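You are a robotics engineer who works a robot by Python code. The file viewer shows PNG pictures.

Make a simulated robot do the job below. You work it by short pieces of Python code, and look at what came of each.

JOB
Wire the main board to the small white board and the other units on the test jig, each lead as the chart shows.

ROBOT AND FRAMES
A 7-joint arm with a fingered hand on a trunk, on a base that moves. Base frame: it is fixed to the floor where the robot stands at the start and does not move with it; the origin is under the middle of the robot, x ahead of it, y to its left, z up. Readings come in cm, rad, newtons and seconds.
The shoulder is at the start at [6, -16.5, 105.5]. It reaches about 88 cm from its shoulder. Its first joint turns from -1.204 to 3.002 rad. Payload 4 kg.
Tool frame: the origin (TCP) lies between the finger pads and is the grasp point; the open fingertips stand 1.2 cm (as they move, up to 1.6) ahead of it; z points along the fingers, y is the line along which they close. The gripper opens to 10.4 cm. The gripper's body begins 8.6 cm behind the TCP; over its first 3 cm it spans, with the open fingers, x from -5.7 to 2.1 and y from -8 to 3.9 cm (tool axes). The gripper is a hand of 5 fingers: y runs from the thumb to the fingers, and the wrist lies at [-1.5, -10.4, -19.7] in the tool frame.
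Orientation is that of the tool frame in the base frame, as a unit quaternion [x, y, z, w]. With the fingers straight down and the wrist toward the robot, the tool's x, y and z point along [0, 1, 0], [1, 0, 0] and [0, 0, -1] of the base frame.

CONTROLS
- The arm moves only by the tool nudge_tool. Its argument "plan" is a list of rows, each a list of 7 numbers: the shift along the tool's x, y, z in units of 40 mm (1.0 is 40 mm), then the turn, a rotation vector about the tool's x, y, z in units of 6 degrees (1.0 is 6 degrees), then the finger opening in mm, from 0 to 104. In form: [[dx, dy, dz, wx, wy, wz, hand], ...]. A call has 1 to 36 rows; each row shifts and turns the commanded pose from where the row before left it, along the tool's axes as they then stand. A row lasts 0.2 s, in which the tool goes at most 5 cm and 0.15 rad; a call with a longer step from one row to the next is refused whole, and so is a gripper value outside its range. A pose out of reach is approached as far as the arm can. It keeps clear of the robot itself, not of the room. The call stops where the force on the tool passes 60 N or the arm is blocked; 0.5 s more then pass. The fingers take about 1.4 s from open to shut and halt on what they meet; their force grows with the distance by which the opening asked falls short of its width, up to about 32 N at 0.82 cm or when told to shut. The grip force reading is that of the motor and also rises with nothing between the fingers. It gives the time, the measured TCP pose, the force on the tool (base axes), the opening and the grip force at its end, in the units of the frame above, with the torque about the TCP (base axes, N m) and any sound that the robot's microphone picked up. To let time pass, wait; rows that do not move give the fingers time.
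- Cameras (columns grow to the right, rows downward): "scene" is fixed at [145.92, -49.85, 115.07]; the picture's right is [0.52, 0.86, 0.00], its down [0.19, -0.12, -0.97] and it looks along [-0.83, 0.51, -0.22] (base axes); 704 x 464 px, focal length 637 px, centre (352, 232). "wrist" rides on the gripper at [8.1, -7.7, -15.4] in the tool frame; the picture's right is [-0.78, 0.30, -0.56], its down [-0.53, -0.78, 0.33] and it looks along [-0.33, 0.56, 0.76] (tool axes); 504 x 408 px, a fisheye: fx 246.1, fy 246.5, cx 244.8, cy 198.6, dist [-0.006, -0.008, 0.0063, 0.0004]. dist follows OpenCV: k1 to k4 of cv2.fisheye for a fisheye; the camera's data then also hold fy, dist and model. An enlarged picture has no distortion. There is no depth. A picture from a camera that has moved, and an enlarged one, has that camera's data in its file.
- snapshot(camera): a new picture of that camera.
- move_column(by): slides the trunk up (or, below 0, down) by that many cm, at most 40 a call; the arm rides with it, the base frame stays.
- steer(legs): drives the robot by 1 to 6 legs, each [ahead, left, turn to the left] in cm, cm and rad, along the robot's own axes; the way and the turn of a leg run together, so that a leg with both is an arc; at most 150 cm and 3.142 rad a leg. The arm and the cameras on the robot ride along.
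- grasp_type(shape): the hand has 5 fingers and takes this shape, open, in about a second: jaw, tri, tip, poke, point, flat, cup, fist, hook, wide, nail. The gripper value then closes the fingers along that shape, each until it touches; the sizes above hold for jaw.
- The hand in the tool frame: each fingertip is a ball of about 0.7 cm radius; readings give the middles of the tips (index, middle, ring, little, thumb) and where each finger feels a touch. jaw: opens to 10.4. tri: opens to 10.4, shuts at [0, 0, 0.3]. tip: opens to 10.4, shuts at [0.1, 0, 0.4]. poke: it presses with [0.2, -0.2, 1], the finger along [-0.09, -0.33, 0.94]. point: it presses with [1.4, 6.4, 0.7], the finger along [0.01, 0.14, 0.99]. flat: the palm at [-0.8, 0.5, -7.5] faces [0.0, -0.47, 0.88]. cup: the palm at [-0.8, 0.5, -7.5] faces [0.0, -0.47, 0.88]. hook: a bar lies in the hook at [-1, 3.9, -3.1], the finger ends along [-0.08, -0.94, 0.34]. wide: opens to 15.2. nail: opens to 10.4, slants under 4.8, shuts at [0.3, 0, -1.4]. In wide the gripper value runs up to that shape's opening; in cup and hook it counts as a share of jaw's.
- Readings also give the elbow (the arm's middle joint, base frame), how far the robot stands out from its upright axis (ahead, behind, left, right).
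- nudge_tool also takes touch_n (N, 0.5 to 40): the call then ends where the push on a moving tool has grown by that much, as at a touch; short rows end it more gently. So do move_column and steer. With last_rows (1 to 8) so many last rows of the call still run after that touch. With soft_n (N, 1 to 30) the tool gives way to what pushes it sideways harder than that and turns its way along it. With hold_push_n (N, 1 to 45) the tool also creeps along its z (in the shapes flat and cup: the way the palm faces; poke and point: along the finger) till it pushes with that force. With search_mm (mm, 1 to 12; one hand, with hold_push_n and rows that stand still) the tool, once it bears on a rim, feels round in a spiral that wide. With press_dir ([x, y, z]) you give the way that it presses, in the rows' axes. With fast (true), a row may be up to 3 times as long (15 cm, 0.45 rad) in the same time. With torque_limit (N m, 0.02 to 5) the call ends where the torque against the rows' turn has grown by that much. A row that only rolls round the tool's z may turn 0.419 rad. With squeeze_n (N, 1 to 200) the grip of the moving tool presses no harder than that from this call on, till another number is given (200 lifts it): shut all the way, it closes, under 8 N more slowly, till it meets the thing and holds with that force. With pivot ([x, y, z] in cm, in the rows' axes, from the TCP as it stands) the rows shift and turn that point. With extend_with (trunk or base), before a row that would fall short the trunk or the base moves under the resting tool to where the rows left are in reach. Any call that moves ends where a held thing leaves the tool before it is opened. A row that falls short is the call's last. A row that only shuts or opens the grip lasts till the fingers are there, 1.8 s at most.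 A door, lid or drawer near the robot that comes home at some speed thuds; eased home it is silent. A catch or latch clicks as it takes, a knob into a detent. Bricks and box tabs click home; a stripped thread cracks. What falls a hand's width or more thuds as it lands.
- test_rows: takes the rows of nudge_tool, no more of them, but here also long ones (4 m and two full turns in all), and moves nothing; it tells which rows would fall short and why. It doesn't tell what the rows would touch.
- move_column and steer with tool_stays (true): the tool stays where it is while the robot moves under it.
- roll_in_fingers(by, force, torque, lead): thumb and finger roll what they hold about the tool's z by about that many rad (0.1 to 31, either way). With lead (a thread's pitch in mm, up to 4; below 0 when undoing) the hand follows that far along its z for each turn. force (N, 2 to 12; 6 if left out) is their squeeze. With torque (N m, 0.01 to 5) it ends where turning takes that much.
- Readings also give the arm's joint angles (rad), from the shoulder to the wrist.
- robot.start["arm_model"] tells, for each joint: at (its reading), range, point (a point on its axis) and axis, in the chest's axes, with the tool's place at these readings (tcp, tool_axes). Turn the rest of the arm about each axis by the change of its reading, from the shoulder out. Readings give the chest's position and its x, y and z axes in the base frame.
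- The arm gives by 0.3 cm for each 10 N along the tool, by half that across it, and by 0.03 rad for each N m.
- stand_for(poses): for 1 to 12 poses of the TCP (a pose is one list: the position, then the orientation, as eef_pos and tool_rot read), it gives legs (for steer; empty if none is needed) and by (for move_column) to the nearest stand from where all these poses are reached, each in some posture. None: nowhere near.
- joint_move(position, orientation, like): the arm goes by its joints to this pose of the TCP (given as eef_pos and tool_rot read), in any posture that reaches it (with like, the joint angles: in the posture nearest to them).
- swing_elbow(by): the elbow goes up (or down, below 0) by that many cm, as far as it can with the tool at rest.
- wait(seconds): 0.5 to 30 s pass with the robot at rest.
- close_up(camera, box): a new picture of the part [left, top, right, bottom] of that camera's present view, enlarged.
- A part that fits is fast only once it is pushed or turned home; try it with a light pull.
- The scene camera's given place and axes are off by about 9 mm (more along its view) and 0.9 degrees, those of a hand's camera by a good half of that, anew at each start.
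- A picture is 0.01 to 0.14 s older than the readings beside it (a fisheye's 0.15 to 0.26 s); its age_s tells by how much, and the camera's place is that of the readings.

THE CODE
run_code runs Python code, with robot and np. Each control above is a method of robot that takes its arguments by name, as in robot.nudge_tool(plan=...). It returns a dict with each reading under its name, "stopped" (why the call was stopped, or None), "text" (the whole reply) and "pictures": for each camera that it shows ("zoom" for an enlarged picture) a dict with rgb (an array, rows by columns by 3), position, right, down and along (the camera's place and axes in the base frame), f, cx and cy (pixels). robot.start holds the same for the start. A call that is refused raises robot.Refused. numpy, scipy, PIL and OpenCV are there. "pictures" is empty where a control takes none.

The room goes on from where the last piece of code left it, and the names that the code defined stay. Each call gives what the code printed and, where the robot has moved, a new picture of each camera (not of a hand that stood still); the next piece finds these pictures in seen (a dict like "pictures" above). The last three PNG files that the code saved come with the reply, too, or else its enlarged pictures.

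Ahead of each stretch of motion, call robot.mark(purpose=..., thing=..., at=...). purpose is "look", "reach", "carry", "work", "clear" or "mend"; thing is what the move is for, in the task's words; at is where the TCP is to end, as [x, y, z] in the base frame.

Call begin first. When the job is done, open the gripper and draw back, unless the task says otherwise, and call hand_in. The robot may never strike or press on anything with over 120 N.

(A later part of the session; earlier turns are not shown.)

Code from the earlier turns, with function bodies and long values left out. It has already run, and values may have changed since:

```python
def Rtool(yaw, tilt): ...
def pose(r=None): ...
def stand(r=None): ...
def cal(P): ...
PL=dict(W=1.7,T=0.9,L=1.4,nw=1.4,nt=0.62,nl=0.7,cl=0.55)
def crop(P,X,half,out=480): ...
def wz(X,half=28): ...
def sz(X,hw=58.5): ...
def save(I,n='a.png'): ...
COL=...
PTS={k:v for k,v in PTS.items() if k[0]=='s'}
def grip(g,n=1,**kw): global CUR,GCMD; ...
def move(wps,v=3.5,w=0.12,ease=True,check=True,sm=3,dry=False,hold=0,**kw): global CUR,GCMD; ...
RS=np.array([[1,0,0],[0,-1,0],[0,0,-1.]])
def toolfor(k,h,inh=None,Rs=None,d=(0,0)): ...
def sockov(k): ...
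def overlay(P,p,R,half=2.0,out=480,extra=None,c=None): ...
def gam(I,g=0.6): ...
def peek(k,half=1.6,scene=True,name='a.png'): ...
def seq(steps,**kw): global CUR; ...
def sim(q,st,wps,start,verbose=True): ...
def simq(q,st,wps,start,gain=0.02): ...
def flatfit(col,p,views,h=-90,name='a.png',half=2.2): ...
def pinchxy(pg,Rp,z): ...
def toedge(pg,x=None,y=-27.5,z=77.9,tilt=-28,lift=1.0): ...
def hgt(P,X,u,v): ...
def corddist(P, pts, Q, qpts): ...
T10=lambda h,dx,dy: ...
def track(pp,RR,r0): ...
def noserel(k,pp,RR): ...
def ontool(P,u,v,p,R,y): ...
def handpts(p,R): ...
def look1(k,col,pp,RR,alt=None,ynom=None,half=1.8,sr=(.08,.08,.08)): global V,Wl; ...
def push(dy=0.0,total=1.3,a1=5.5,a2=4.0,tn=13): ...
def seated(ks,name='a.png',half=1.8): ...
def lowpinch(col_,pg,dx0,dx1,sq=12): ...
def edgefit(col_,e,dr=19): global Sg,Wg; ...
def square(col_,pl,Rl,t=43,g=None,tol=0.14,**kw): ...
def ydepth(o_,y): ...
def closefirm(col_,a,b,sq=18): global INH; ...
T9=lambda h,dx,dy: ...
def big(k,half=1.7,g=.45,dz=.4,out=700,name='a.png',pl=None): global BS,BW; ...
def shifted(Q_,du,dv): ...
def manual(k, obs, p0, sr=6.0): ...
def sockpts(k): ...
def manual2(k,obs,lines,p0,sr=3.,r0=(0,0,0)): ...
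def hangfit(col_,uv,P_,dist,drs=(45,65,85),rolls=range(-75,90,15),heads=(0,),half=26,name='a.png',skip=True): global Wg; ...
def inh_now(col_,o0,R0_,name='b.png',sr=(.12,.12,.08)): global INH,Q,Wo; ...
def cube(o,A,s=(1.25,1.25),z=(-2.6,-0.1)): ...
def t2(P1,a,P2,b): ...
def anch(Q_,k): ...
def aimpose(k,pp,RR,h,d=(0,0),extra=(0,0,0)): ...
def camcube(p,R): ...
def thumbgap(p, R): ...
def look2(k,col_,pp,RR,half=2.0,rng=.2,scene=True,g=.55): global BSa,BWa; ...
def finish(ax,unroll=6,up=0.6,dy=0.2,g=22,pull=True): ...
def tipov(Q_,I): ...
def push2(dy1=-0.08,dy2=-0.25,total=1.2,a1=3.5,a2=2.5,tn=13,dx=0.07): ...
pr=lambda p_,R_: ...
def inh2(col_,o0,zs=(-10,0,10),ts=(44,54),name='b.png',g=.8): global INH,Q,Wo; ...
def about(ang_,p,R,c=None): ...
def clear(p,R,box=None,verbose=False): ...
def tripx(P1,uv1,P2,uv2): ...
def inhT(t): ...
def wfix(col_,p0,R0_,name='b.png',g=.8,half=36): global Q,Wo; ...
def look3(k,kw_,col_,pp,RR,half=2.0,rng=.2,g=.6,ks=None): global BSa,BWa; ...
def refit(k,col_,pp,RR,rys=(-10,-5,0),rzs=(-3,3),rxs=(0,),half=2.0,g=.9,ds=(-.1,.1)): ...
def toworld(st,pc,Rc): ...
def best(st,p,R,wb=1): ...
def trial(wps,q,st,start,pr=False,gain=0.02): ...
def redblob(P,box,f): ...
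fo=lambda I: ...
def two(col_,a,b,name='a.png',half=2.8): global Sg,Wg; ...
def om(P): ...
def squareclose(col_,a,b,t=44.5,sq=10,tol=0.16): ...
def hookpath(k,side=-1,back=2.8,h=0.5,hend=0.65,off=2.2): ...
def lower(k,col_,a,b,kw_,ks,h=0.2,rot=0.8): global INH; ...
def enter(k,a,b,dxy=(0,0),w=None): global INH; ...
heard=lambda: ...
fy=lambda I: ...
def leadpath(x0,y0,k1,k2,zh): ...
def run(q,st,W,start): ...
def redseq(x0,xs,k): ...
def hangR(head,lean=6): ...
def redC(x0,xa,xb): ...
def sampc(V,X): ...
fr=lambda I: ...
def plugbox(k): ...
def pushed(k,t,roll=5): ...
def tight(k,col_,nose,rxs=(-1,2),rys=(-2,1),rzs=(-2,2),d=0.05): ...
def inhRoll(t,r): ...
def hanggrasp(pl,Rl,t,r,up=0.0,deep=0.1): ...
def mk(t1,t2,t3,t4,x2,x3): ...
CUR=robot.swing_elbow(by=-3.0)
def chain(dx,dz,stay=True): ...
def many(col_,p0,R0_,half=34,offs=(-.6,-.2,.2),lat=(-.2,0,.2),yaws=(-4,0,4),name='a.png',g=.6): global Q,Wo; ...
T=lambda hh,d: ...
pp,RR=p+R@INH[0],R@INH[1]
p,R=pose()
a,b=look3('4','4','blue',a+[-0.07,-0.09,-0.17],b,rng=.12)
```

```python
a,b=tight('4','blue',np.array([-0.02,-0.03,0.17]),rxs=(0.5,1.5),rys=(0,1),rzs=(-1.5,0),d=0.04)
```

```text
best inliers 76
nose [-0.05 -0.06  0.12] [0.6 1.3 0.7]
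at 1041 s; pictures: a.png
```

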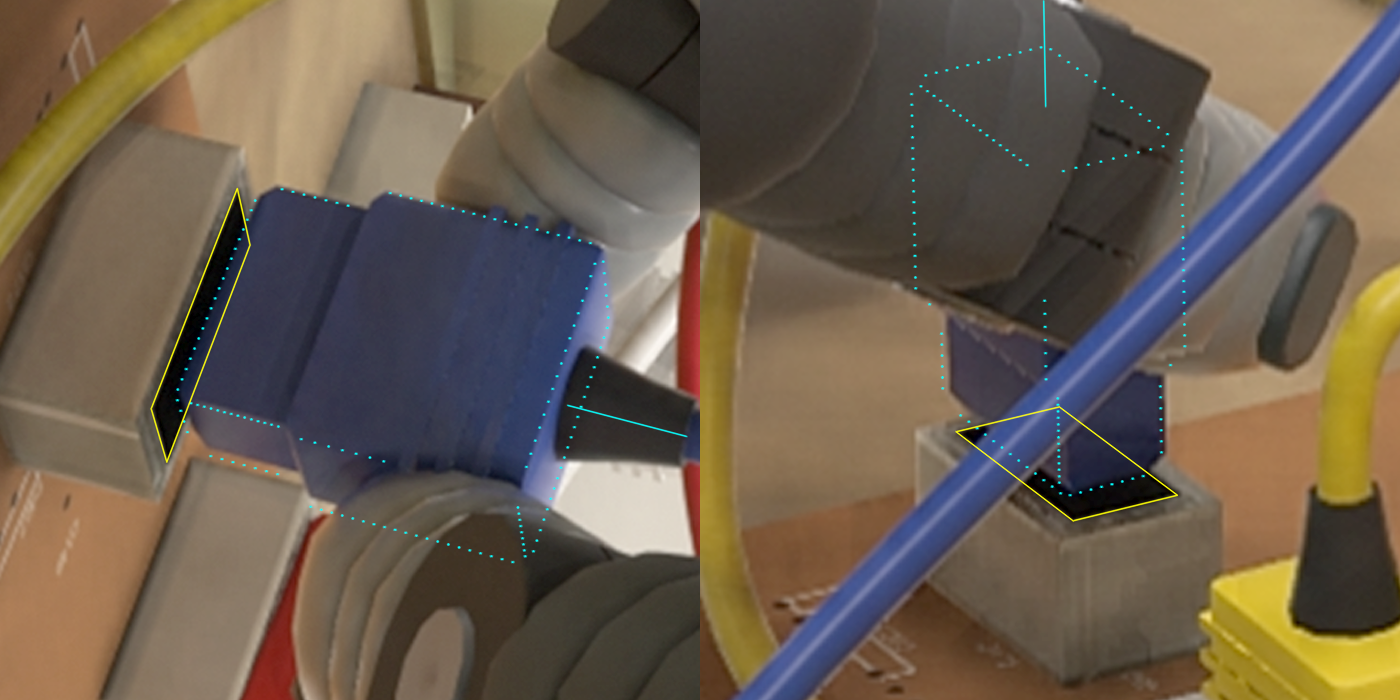

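```python
pp,RR=enter('4',a+[0,0.02,0.04],b,(0.04,0.04))
```

```text
t 1043.2 pos [76.63, -13.7, 82.89] rot [0.644, -0.63, -0.322, -0.291] F [-0.5, -0.1, 0.5] T [-0.05, 0.06, 0.0] gap 1.09 grip 10.2 stopped stopped in row 6: the force on the tool changed by as much as was asked; the commanded pose now lies on the row's line, as far along as the tool got
    ['touch: [[0.07, 0.66, 0.36], -, -, -, [-0.11, -0.89, 0.33]]', "joints allow a turn about the tool's z of: [4.712, -2.793]", "stopped in row 6: the force on the tool changed by as much as was asked; the commanded pose now lies on the row's line, as far along as the tool got"]
t 1043.7 pos [76.63, -13.69, 82.89] rot [0.644, -0.63, -0.322, -0.291] F [-0.7, -0.5, 0.4] T [0.01, 0.0, 0.0] gap 1.09 grip 10.2 stopped None
    ['mean force: [-1.15, -0.04, 0.69]', 'touch: [[0.21, 0.66, 0.41], -, -, -, [-0.12, -0.94, 0.26]]']
[ 0.12  0.07 -0.02] [0.09, 1.04, 0.41] [-0.1, -1.35, 0.32] [ 83.86 -33.    84.61]
at 1044 s; pictures: scene, wrist, a.png
```

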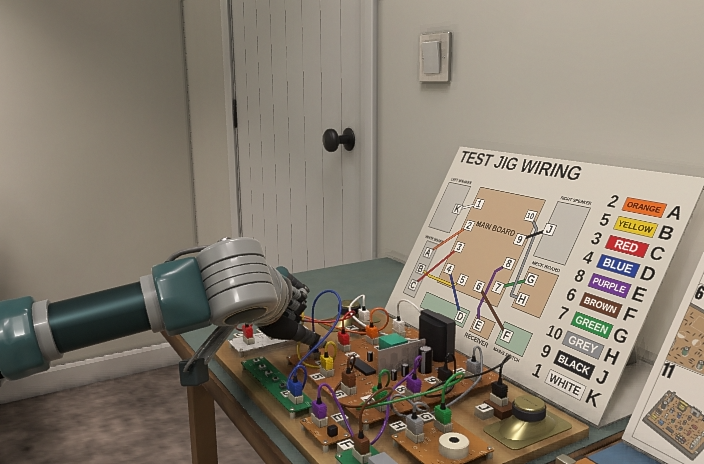

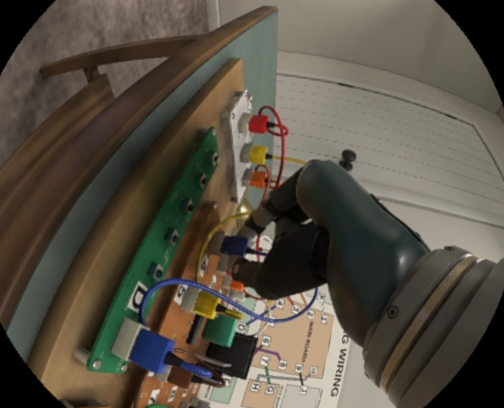

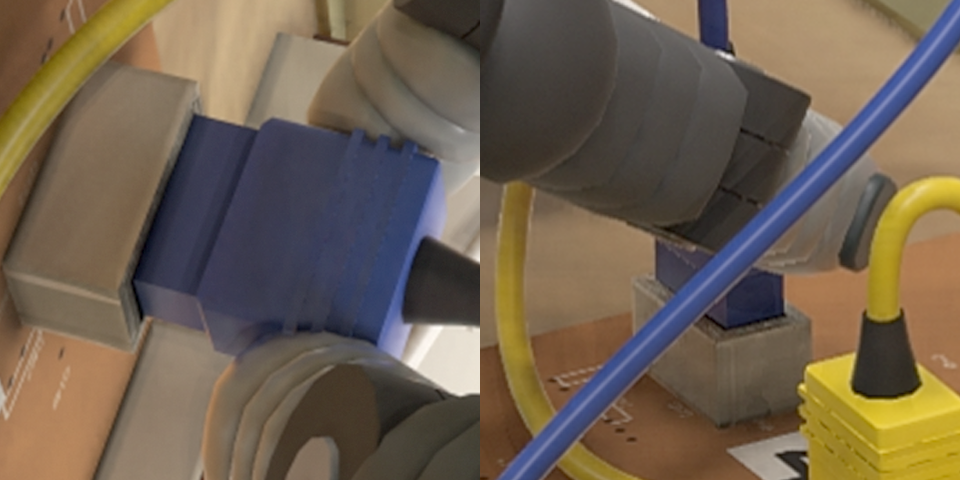

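```python
grip(0,squeeze_n=12)
ax=push2(dy1=-0.06,dy2=-0.18,total=1.15,a1=4,a2=2,dx=0.0)
print(heard());peek('4',half=1.8)
```

```text
t 1044.3 pos [76.65, -13.69, 82.92] rot [0.644, -0.63, -0.322, -0.291] F [-0.3, -0.2, 1.7] T [0.03, 0.03, 0.02] gap 0.92 grip 11.7 stopped None
    ['mean force: [-0.75, -0.53, 1.06]', 'touch: [[0.06, 0.71, 0.43], -, -, -, [-0.01, -0.95, 0.28]]', "joints allow a turn about the tool's z of: [4.712, -2.793]"]
t 1047.1 pos [76.61, -13.85, 82.11] rot [-0.615, 0.655, 0.346, 0.27] F [0.5, 3.0, 10.2] T [0.01, -0.01, 0.01] gap 1.0 grip 11.5 stopped None
    ['mean force: [-0.01, 2.62, 10.04]', 'touch: [[-0.03, 0.64, 0.48], -, -, -, [-0.21, -0.82, 0.33]]', "joints allow a turn about the tool's z of: [4.538, -2.967]", 'heard: snap']
tips [0.15 1.22 0.39] [-0.17 -1.32  0.21]
['heard: snap']
at 1047 s; pictures: scene, wrist, a.png
```

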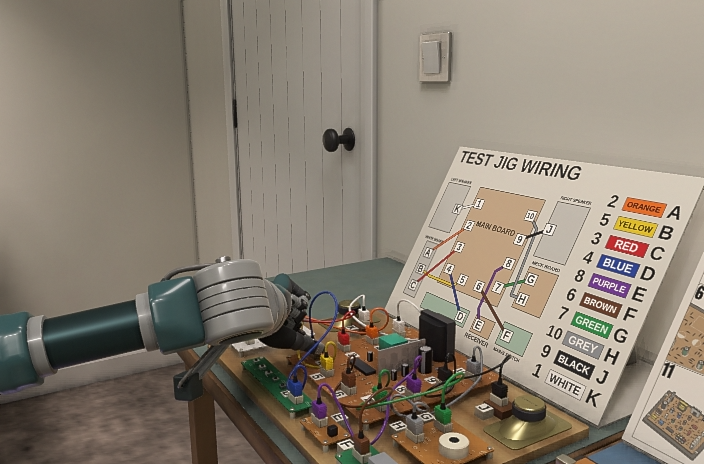

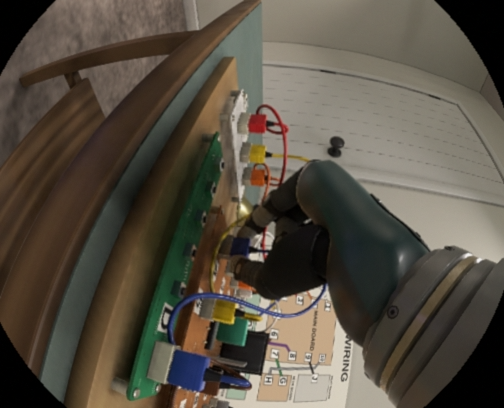

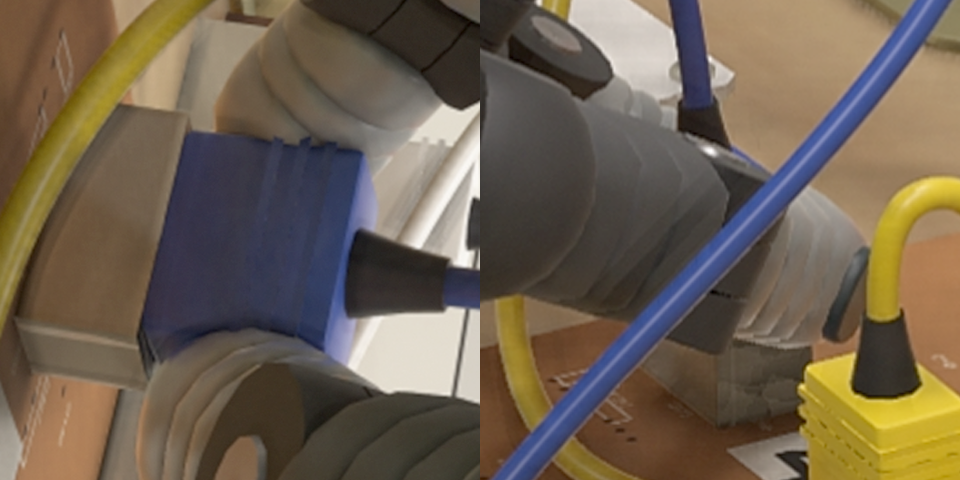

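```python
finish(ax,unroll=5,up=0.65,dy=0.25,g=20)
peek('4',half=1.8)
```

```text
t 1048.6 pos [76.51, -13.72, 82.31] rot [0.641, -0.632, -0.327, -0.288] F [-1.2, 1.0, 1.2] T [0.02, 0.0, 0.02] gap 1.01 grip 11.4 stopped None
    ['mean force: [-0.81, 1.18, 1.65]', 'touch: [[0.06, 0.76, 0.41], -, -, -, [0.09, -0.91, 0.39]]', "joints allow a turn about the tool's z of: [4.712, -2.793]"]
t 1049.7 pos [76.46, -13.72, 82.33] rot [0.641, -0.632, -0.326, -0.289] F [1.6, 1.2, 0.0] T [-0.01, -0.07, 0.0] gap 1.01 grip 11.9 stopped None
    ['mean force: [1.11, 1.39, 0.8]', 'touch: [[0.21, 0.77, 0.39], -, -, -, [0.09, -0.97, 0.27]]', "joints allow a turn about the tool's z of: [4.712, -2.793]"]
pull [1.11, 1.39, 0.8]
t 1051.2 pos [76.46, -13.73, 82.36] rot [0.641, -0.632, -0.327, -0.288] F [-0.5, -1.8, 0.2] T [0.0, -0.01, 0.02] gap 1.94 grip 0.0 stopped None
    ['mean force: [0.18, 0.32, 0.16]', "joints allow a turn about the tool's z of: [4.712, -2.793]"]
at 1051 s; pictures: scene, wrist, a.png
```

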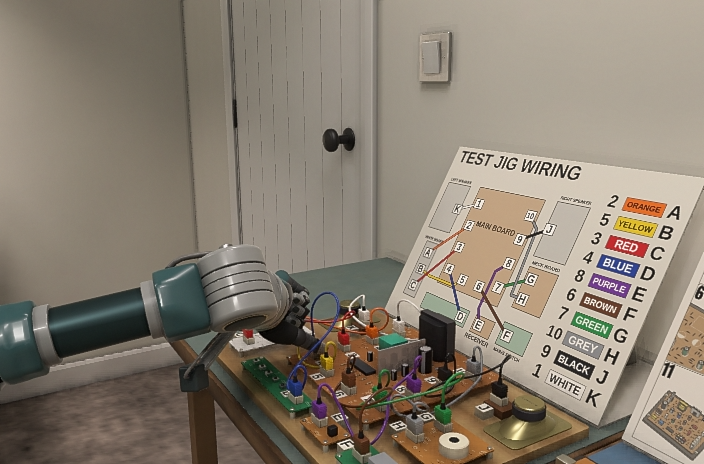

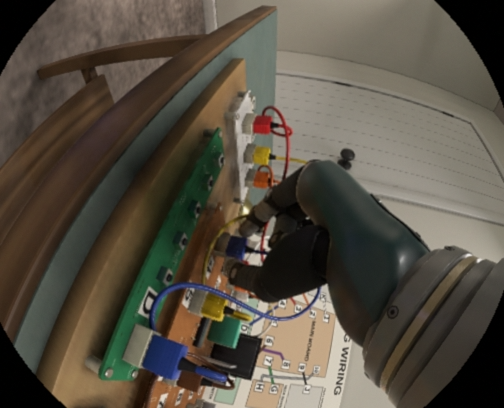

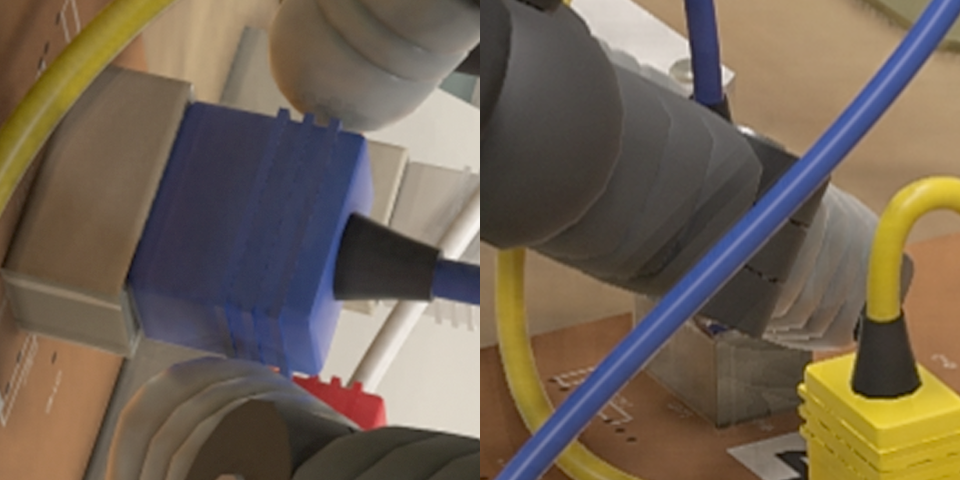

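```python
p,R=pose();q=np.array(CUR['joint angles']);st=stand()
Wr=[(p-R[:,2]*2.2+[0,0,0.9],R,20),([76.4,-20.5,87],R,20),([76.3,-27,91.5],Rtool(180,50),24)]
We=[([78,-33,97],Rtool(180,48),104)]
print(run(q,st,Wr+We,(p,R)))
robot.mark(purpose='clear',thing='blue plug in socket 4; hand clear of the jig',at=[78,-33,97])
r=move(Wr+We,v=1.8,sm=3,touch_n=4,hold=4)
```

```text
(array([-0.71,  0.79,  1.35,  2.03, -1.07,  1.62,  1.22]), 'ok  m0.39(j6) st0.13 q6min1.17 q2max0.97')
t 1061.9 pos [78.01, -33.13, 97.2] rot [-0.646, 0.647, 0.284, 0.289] F [-0.4, -1.1, -0.4] T [-0.02, 0.02, -0.02] gap 10.12 grip 0.0 stopped None
    ['mean force: [0.12, 0.06, -0.04]', "joints allow a turn about the tool's z of: [1.92, -2.094]"]
at 1062 s; pictures: scene, wrist
```

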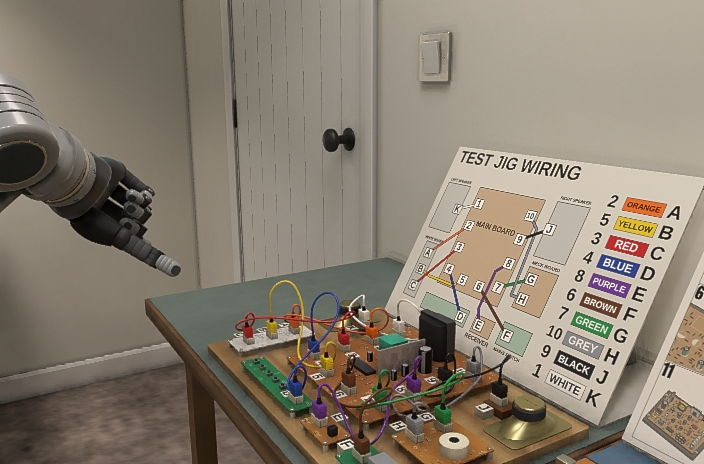

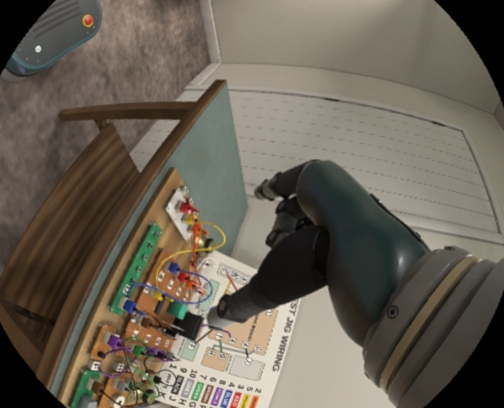

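```python
import cv2
def grid(ks,name,n=5,S_=320,half=1.9,cam=sz):
    ims=[]
    for k in ks:
        c=PTS['s'+k]+[0,0,.7];Q_=cal(cam(c));pl_=PTS['s'+k]+[0,0,PL['L']/2]
        a_=np.ascontiguousarray(gam(crop(Q_,c,half,S_)['rgb'],.7));cv2.putText(a_,k,(6,30),cv2.FONT_HERSHEY_SIMPLEX,1,(255,255,255),2)
        ims.append(np.vstack([a_,gam(overlay(Q_,pl_,RS,half,S_,sockov(k),c=c),.7)]))
    save(np.vstack([np.hstack(ims[i:i+n]) for i in range(0,len(ims),n)]),name)
grid(['1','2','3','4','5','6','7','8','9','10'],'a.png')
grid(list('ABCDEFGHJK'),'b.png')
z=robot.close_up(camera='scene',box=[380,135,704,425])['pictures']['zoom'];save(z['rgb'],'c.png')
```

```text
at 1062 s; pictures: a.png, b.png, c.png
```

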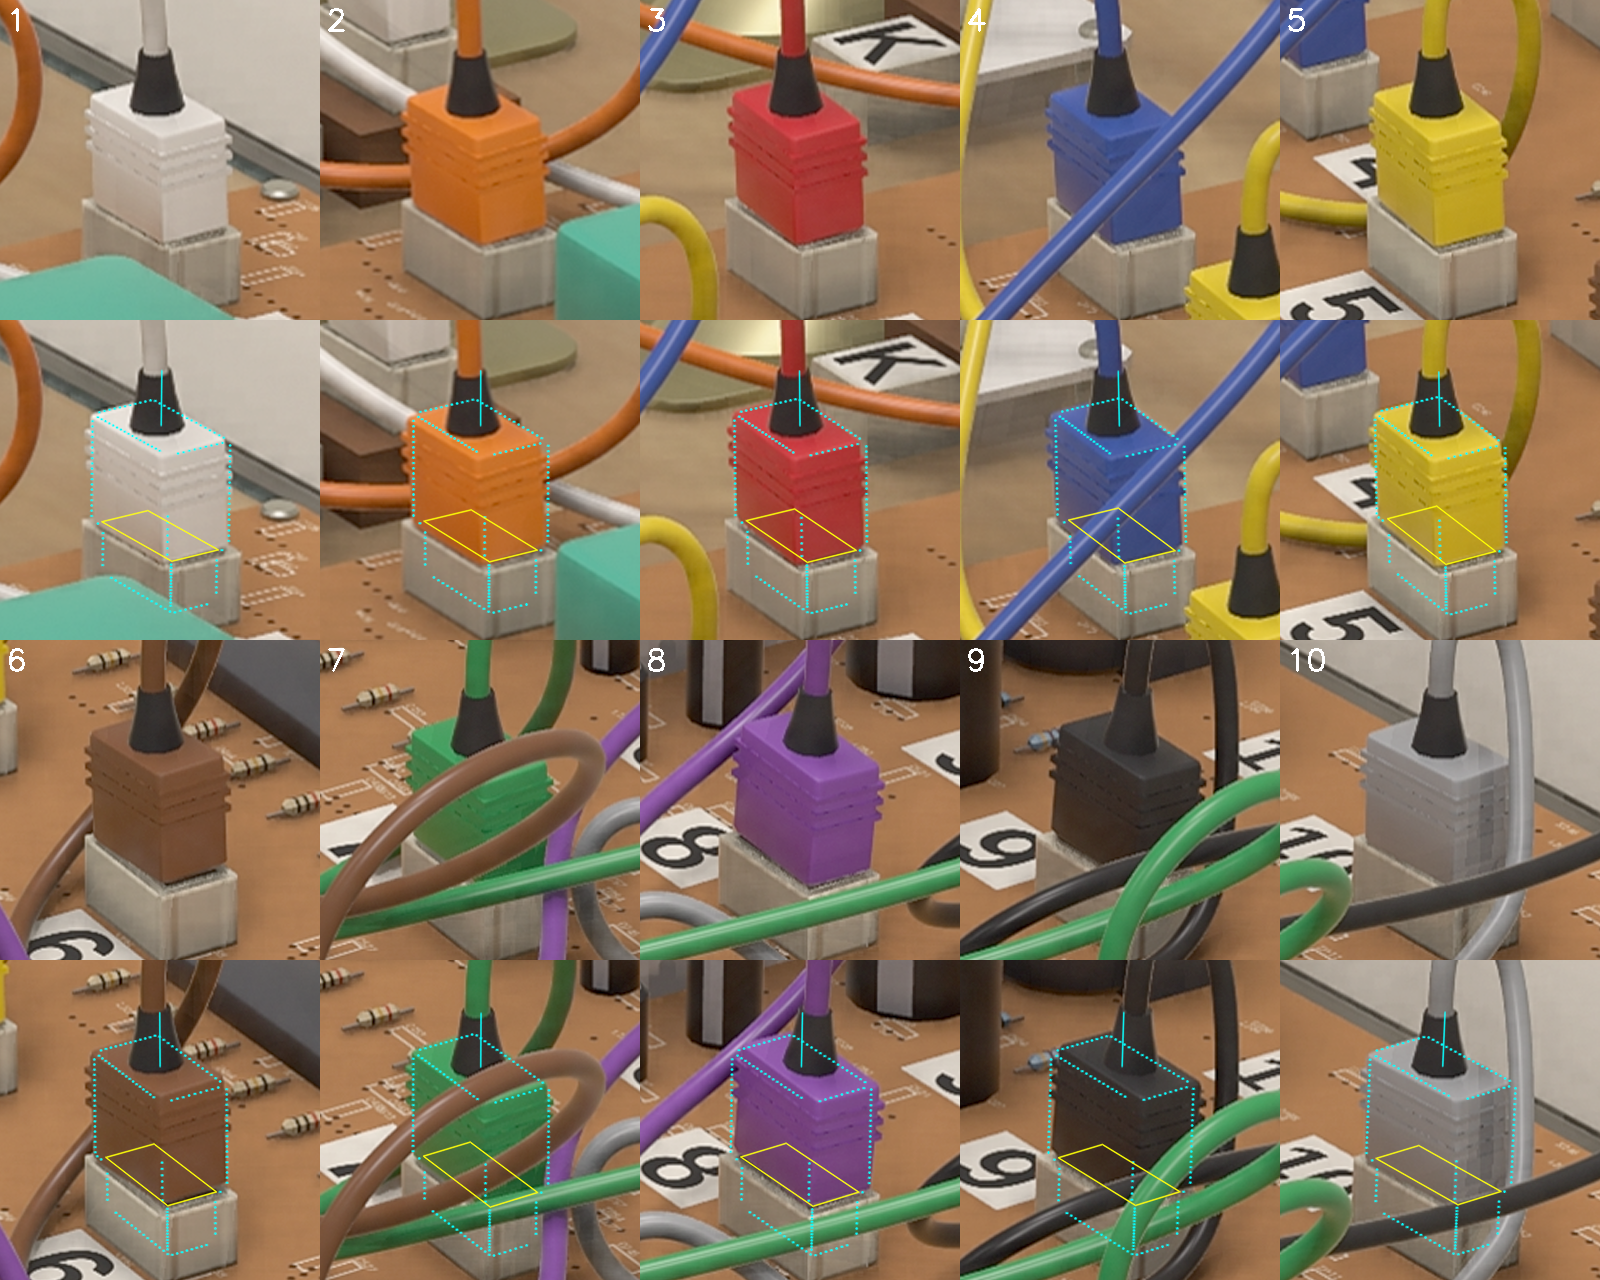

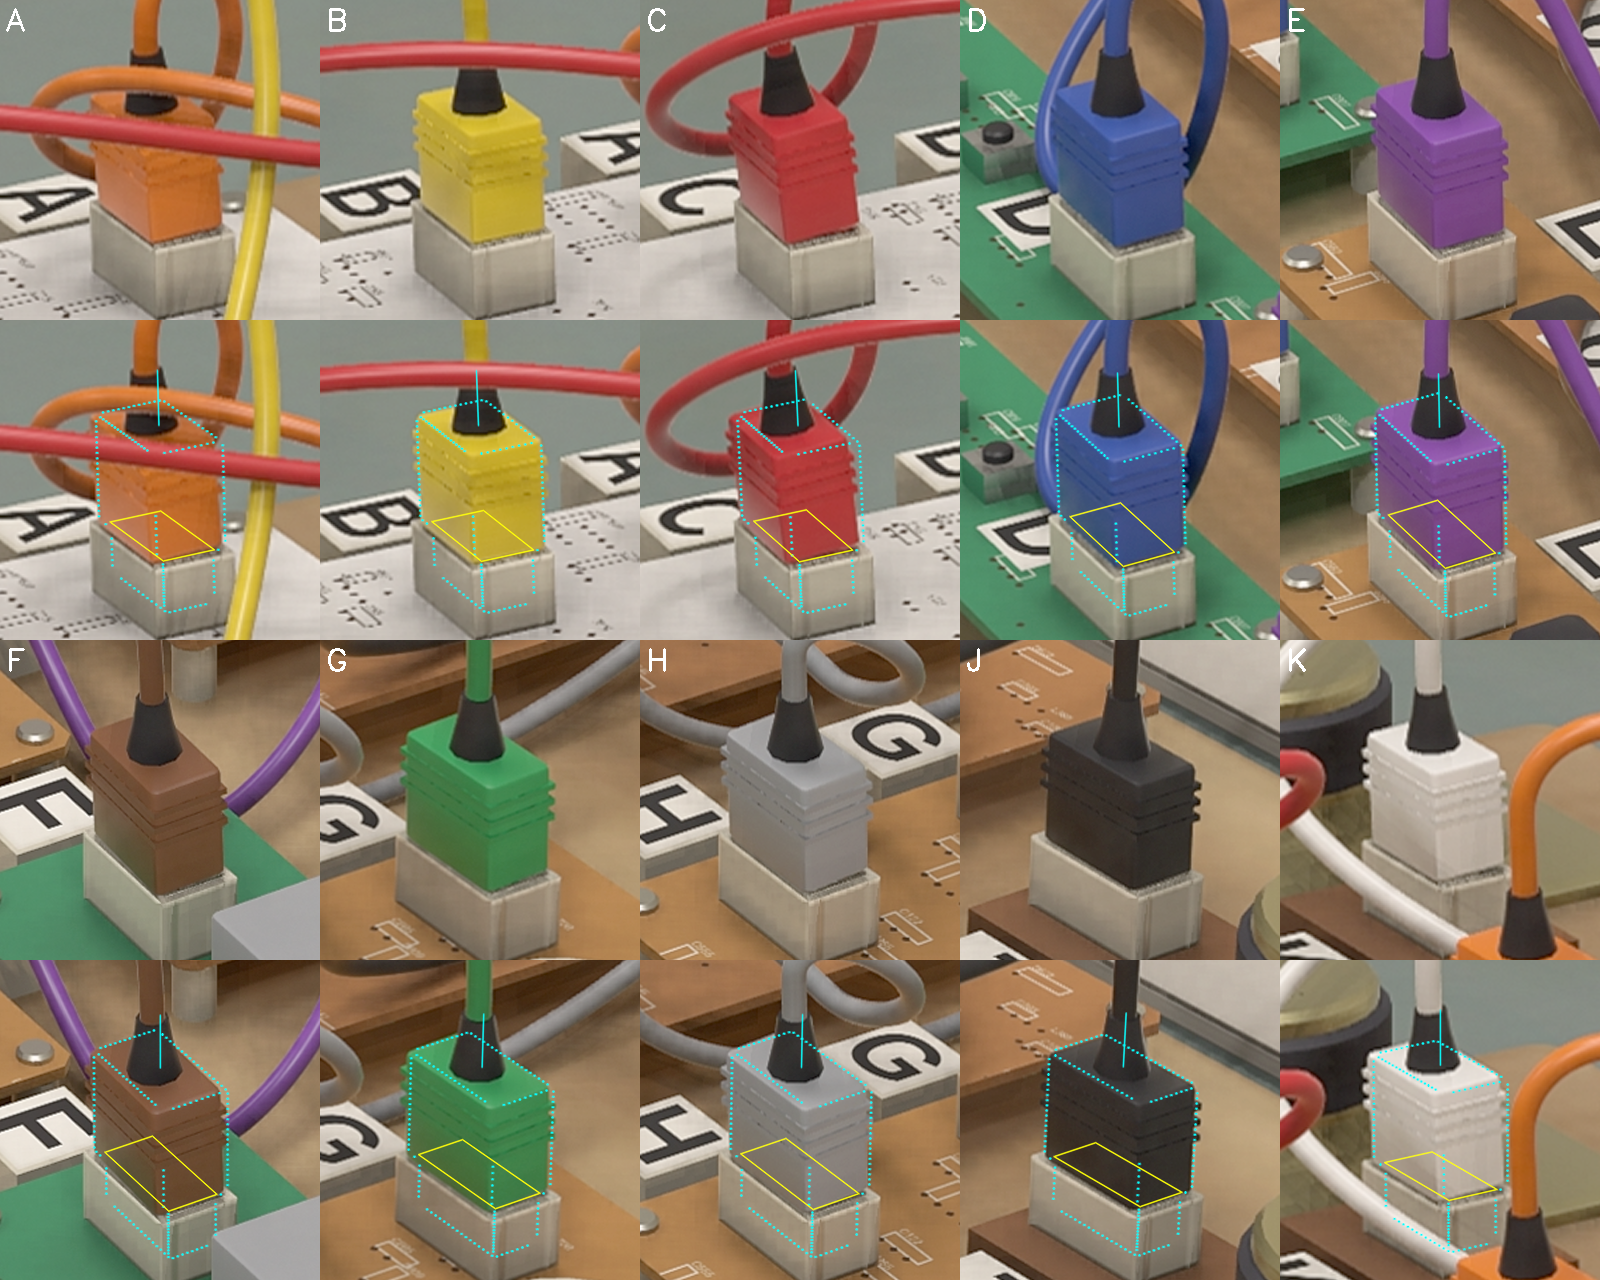

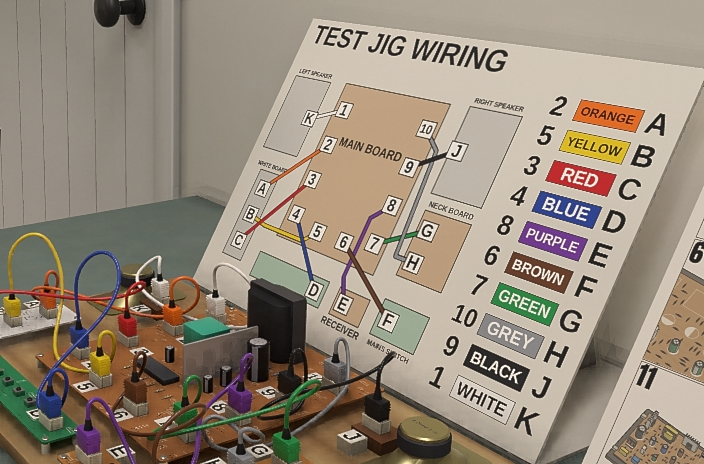

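```python
S=robot.snapshot(camera='scene')['pictures']['scene']
save(np.vstack([robot.start['pictures']['scene']['rgb'],S['rgb']]),'a.png')
ims=[]
for k in ['7','8','9','10']:
    c=PTS['s'+k]+[0,0,.7];ims.append(gam(crop(cal(wz(c,14)),c,2.4,400)['rgb'],.7))
ims2=[]
for k in ['4','C','8','A']:
    c=PTS['s'+k]+[0,0,.5];ims2.append(gam(crop(cal(sz(c) if k=='8' else wz(c,14)),c,1.6 if k=='8' else 2.4,400)['rgb'],.7))
save(np.vstack([np.hstack(ims),np.hstack(ims2)]),'b.png')
```

```text
at 1062 s; pictures: a.png, b.png
```

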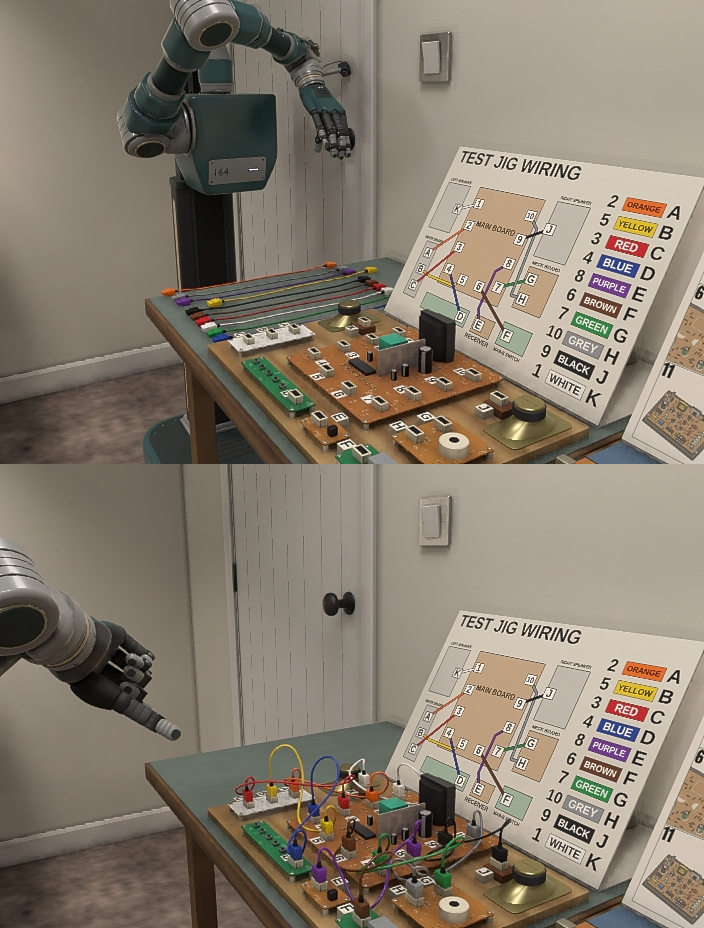

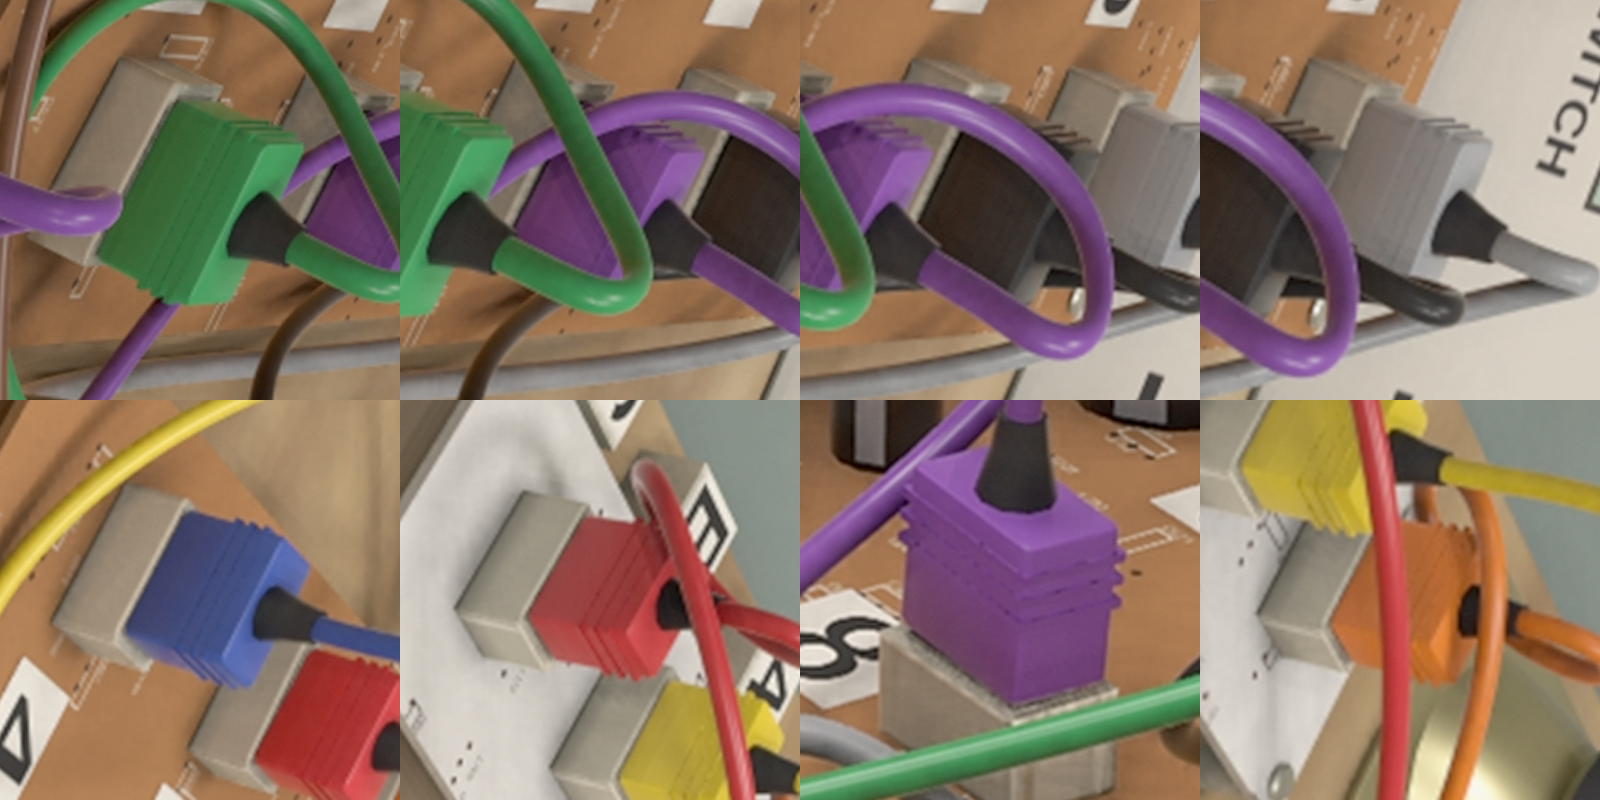

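Request:
hand_in()

```text
Handed in.
```

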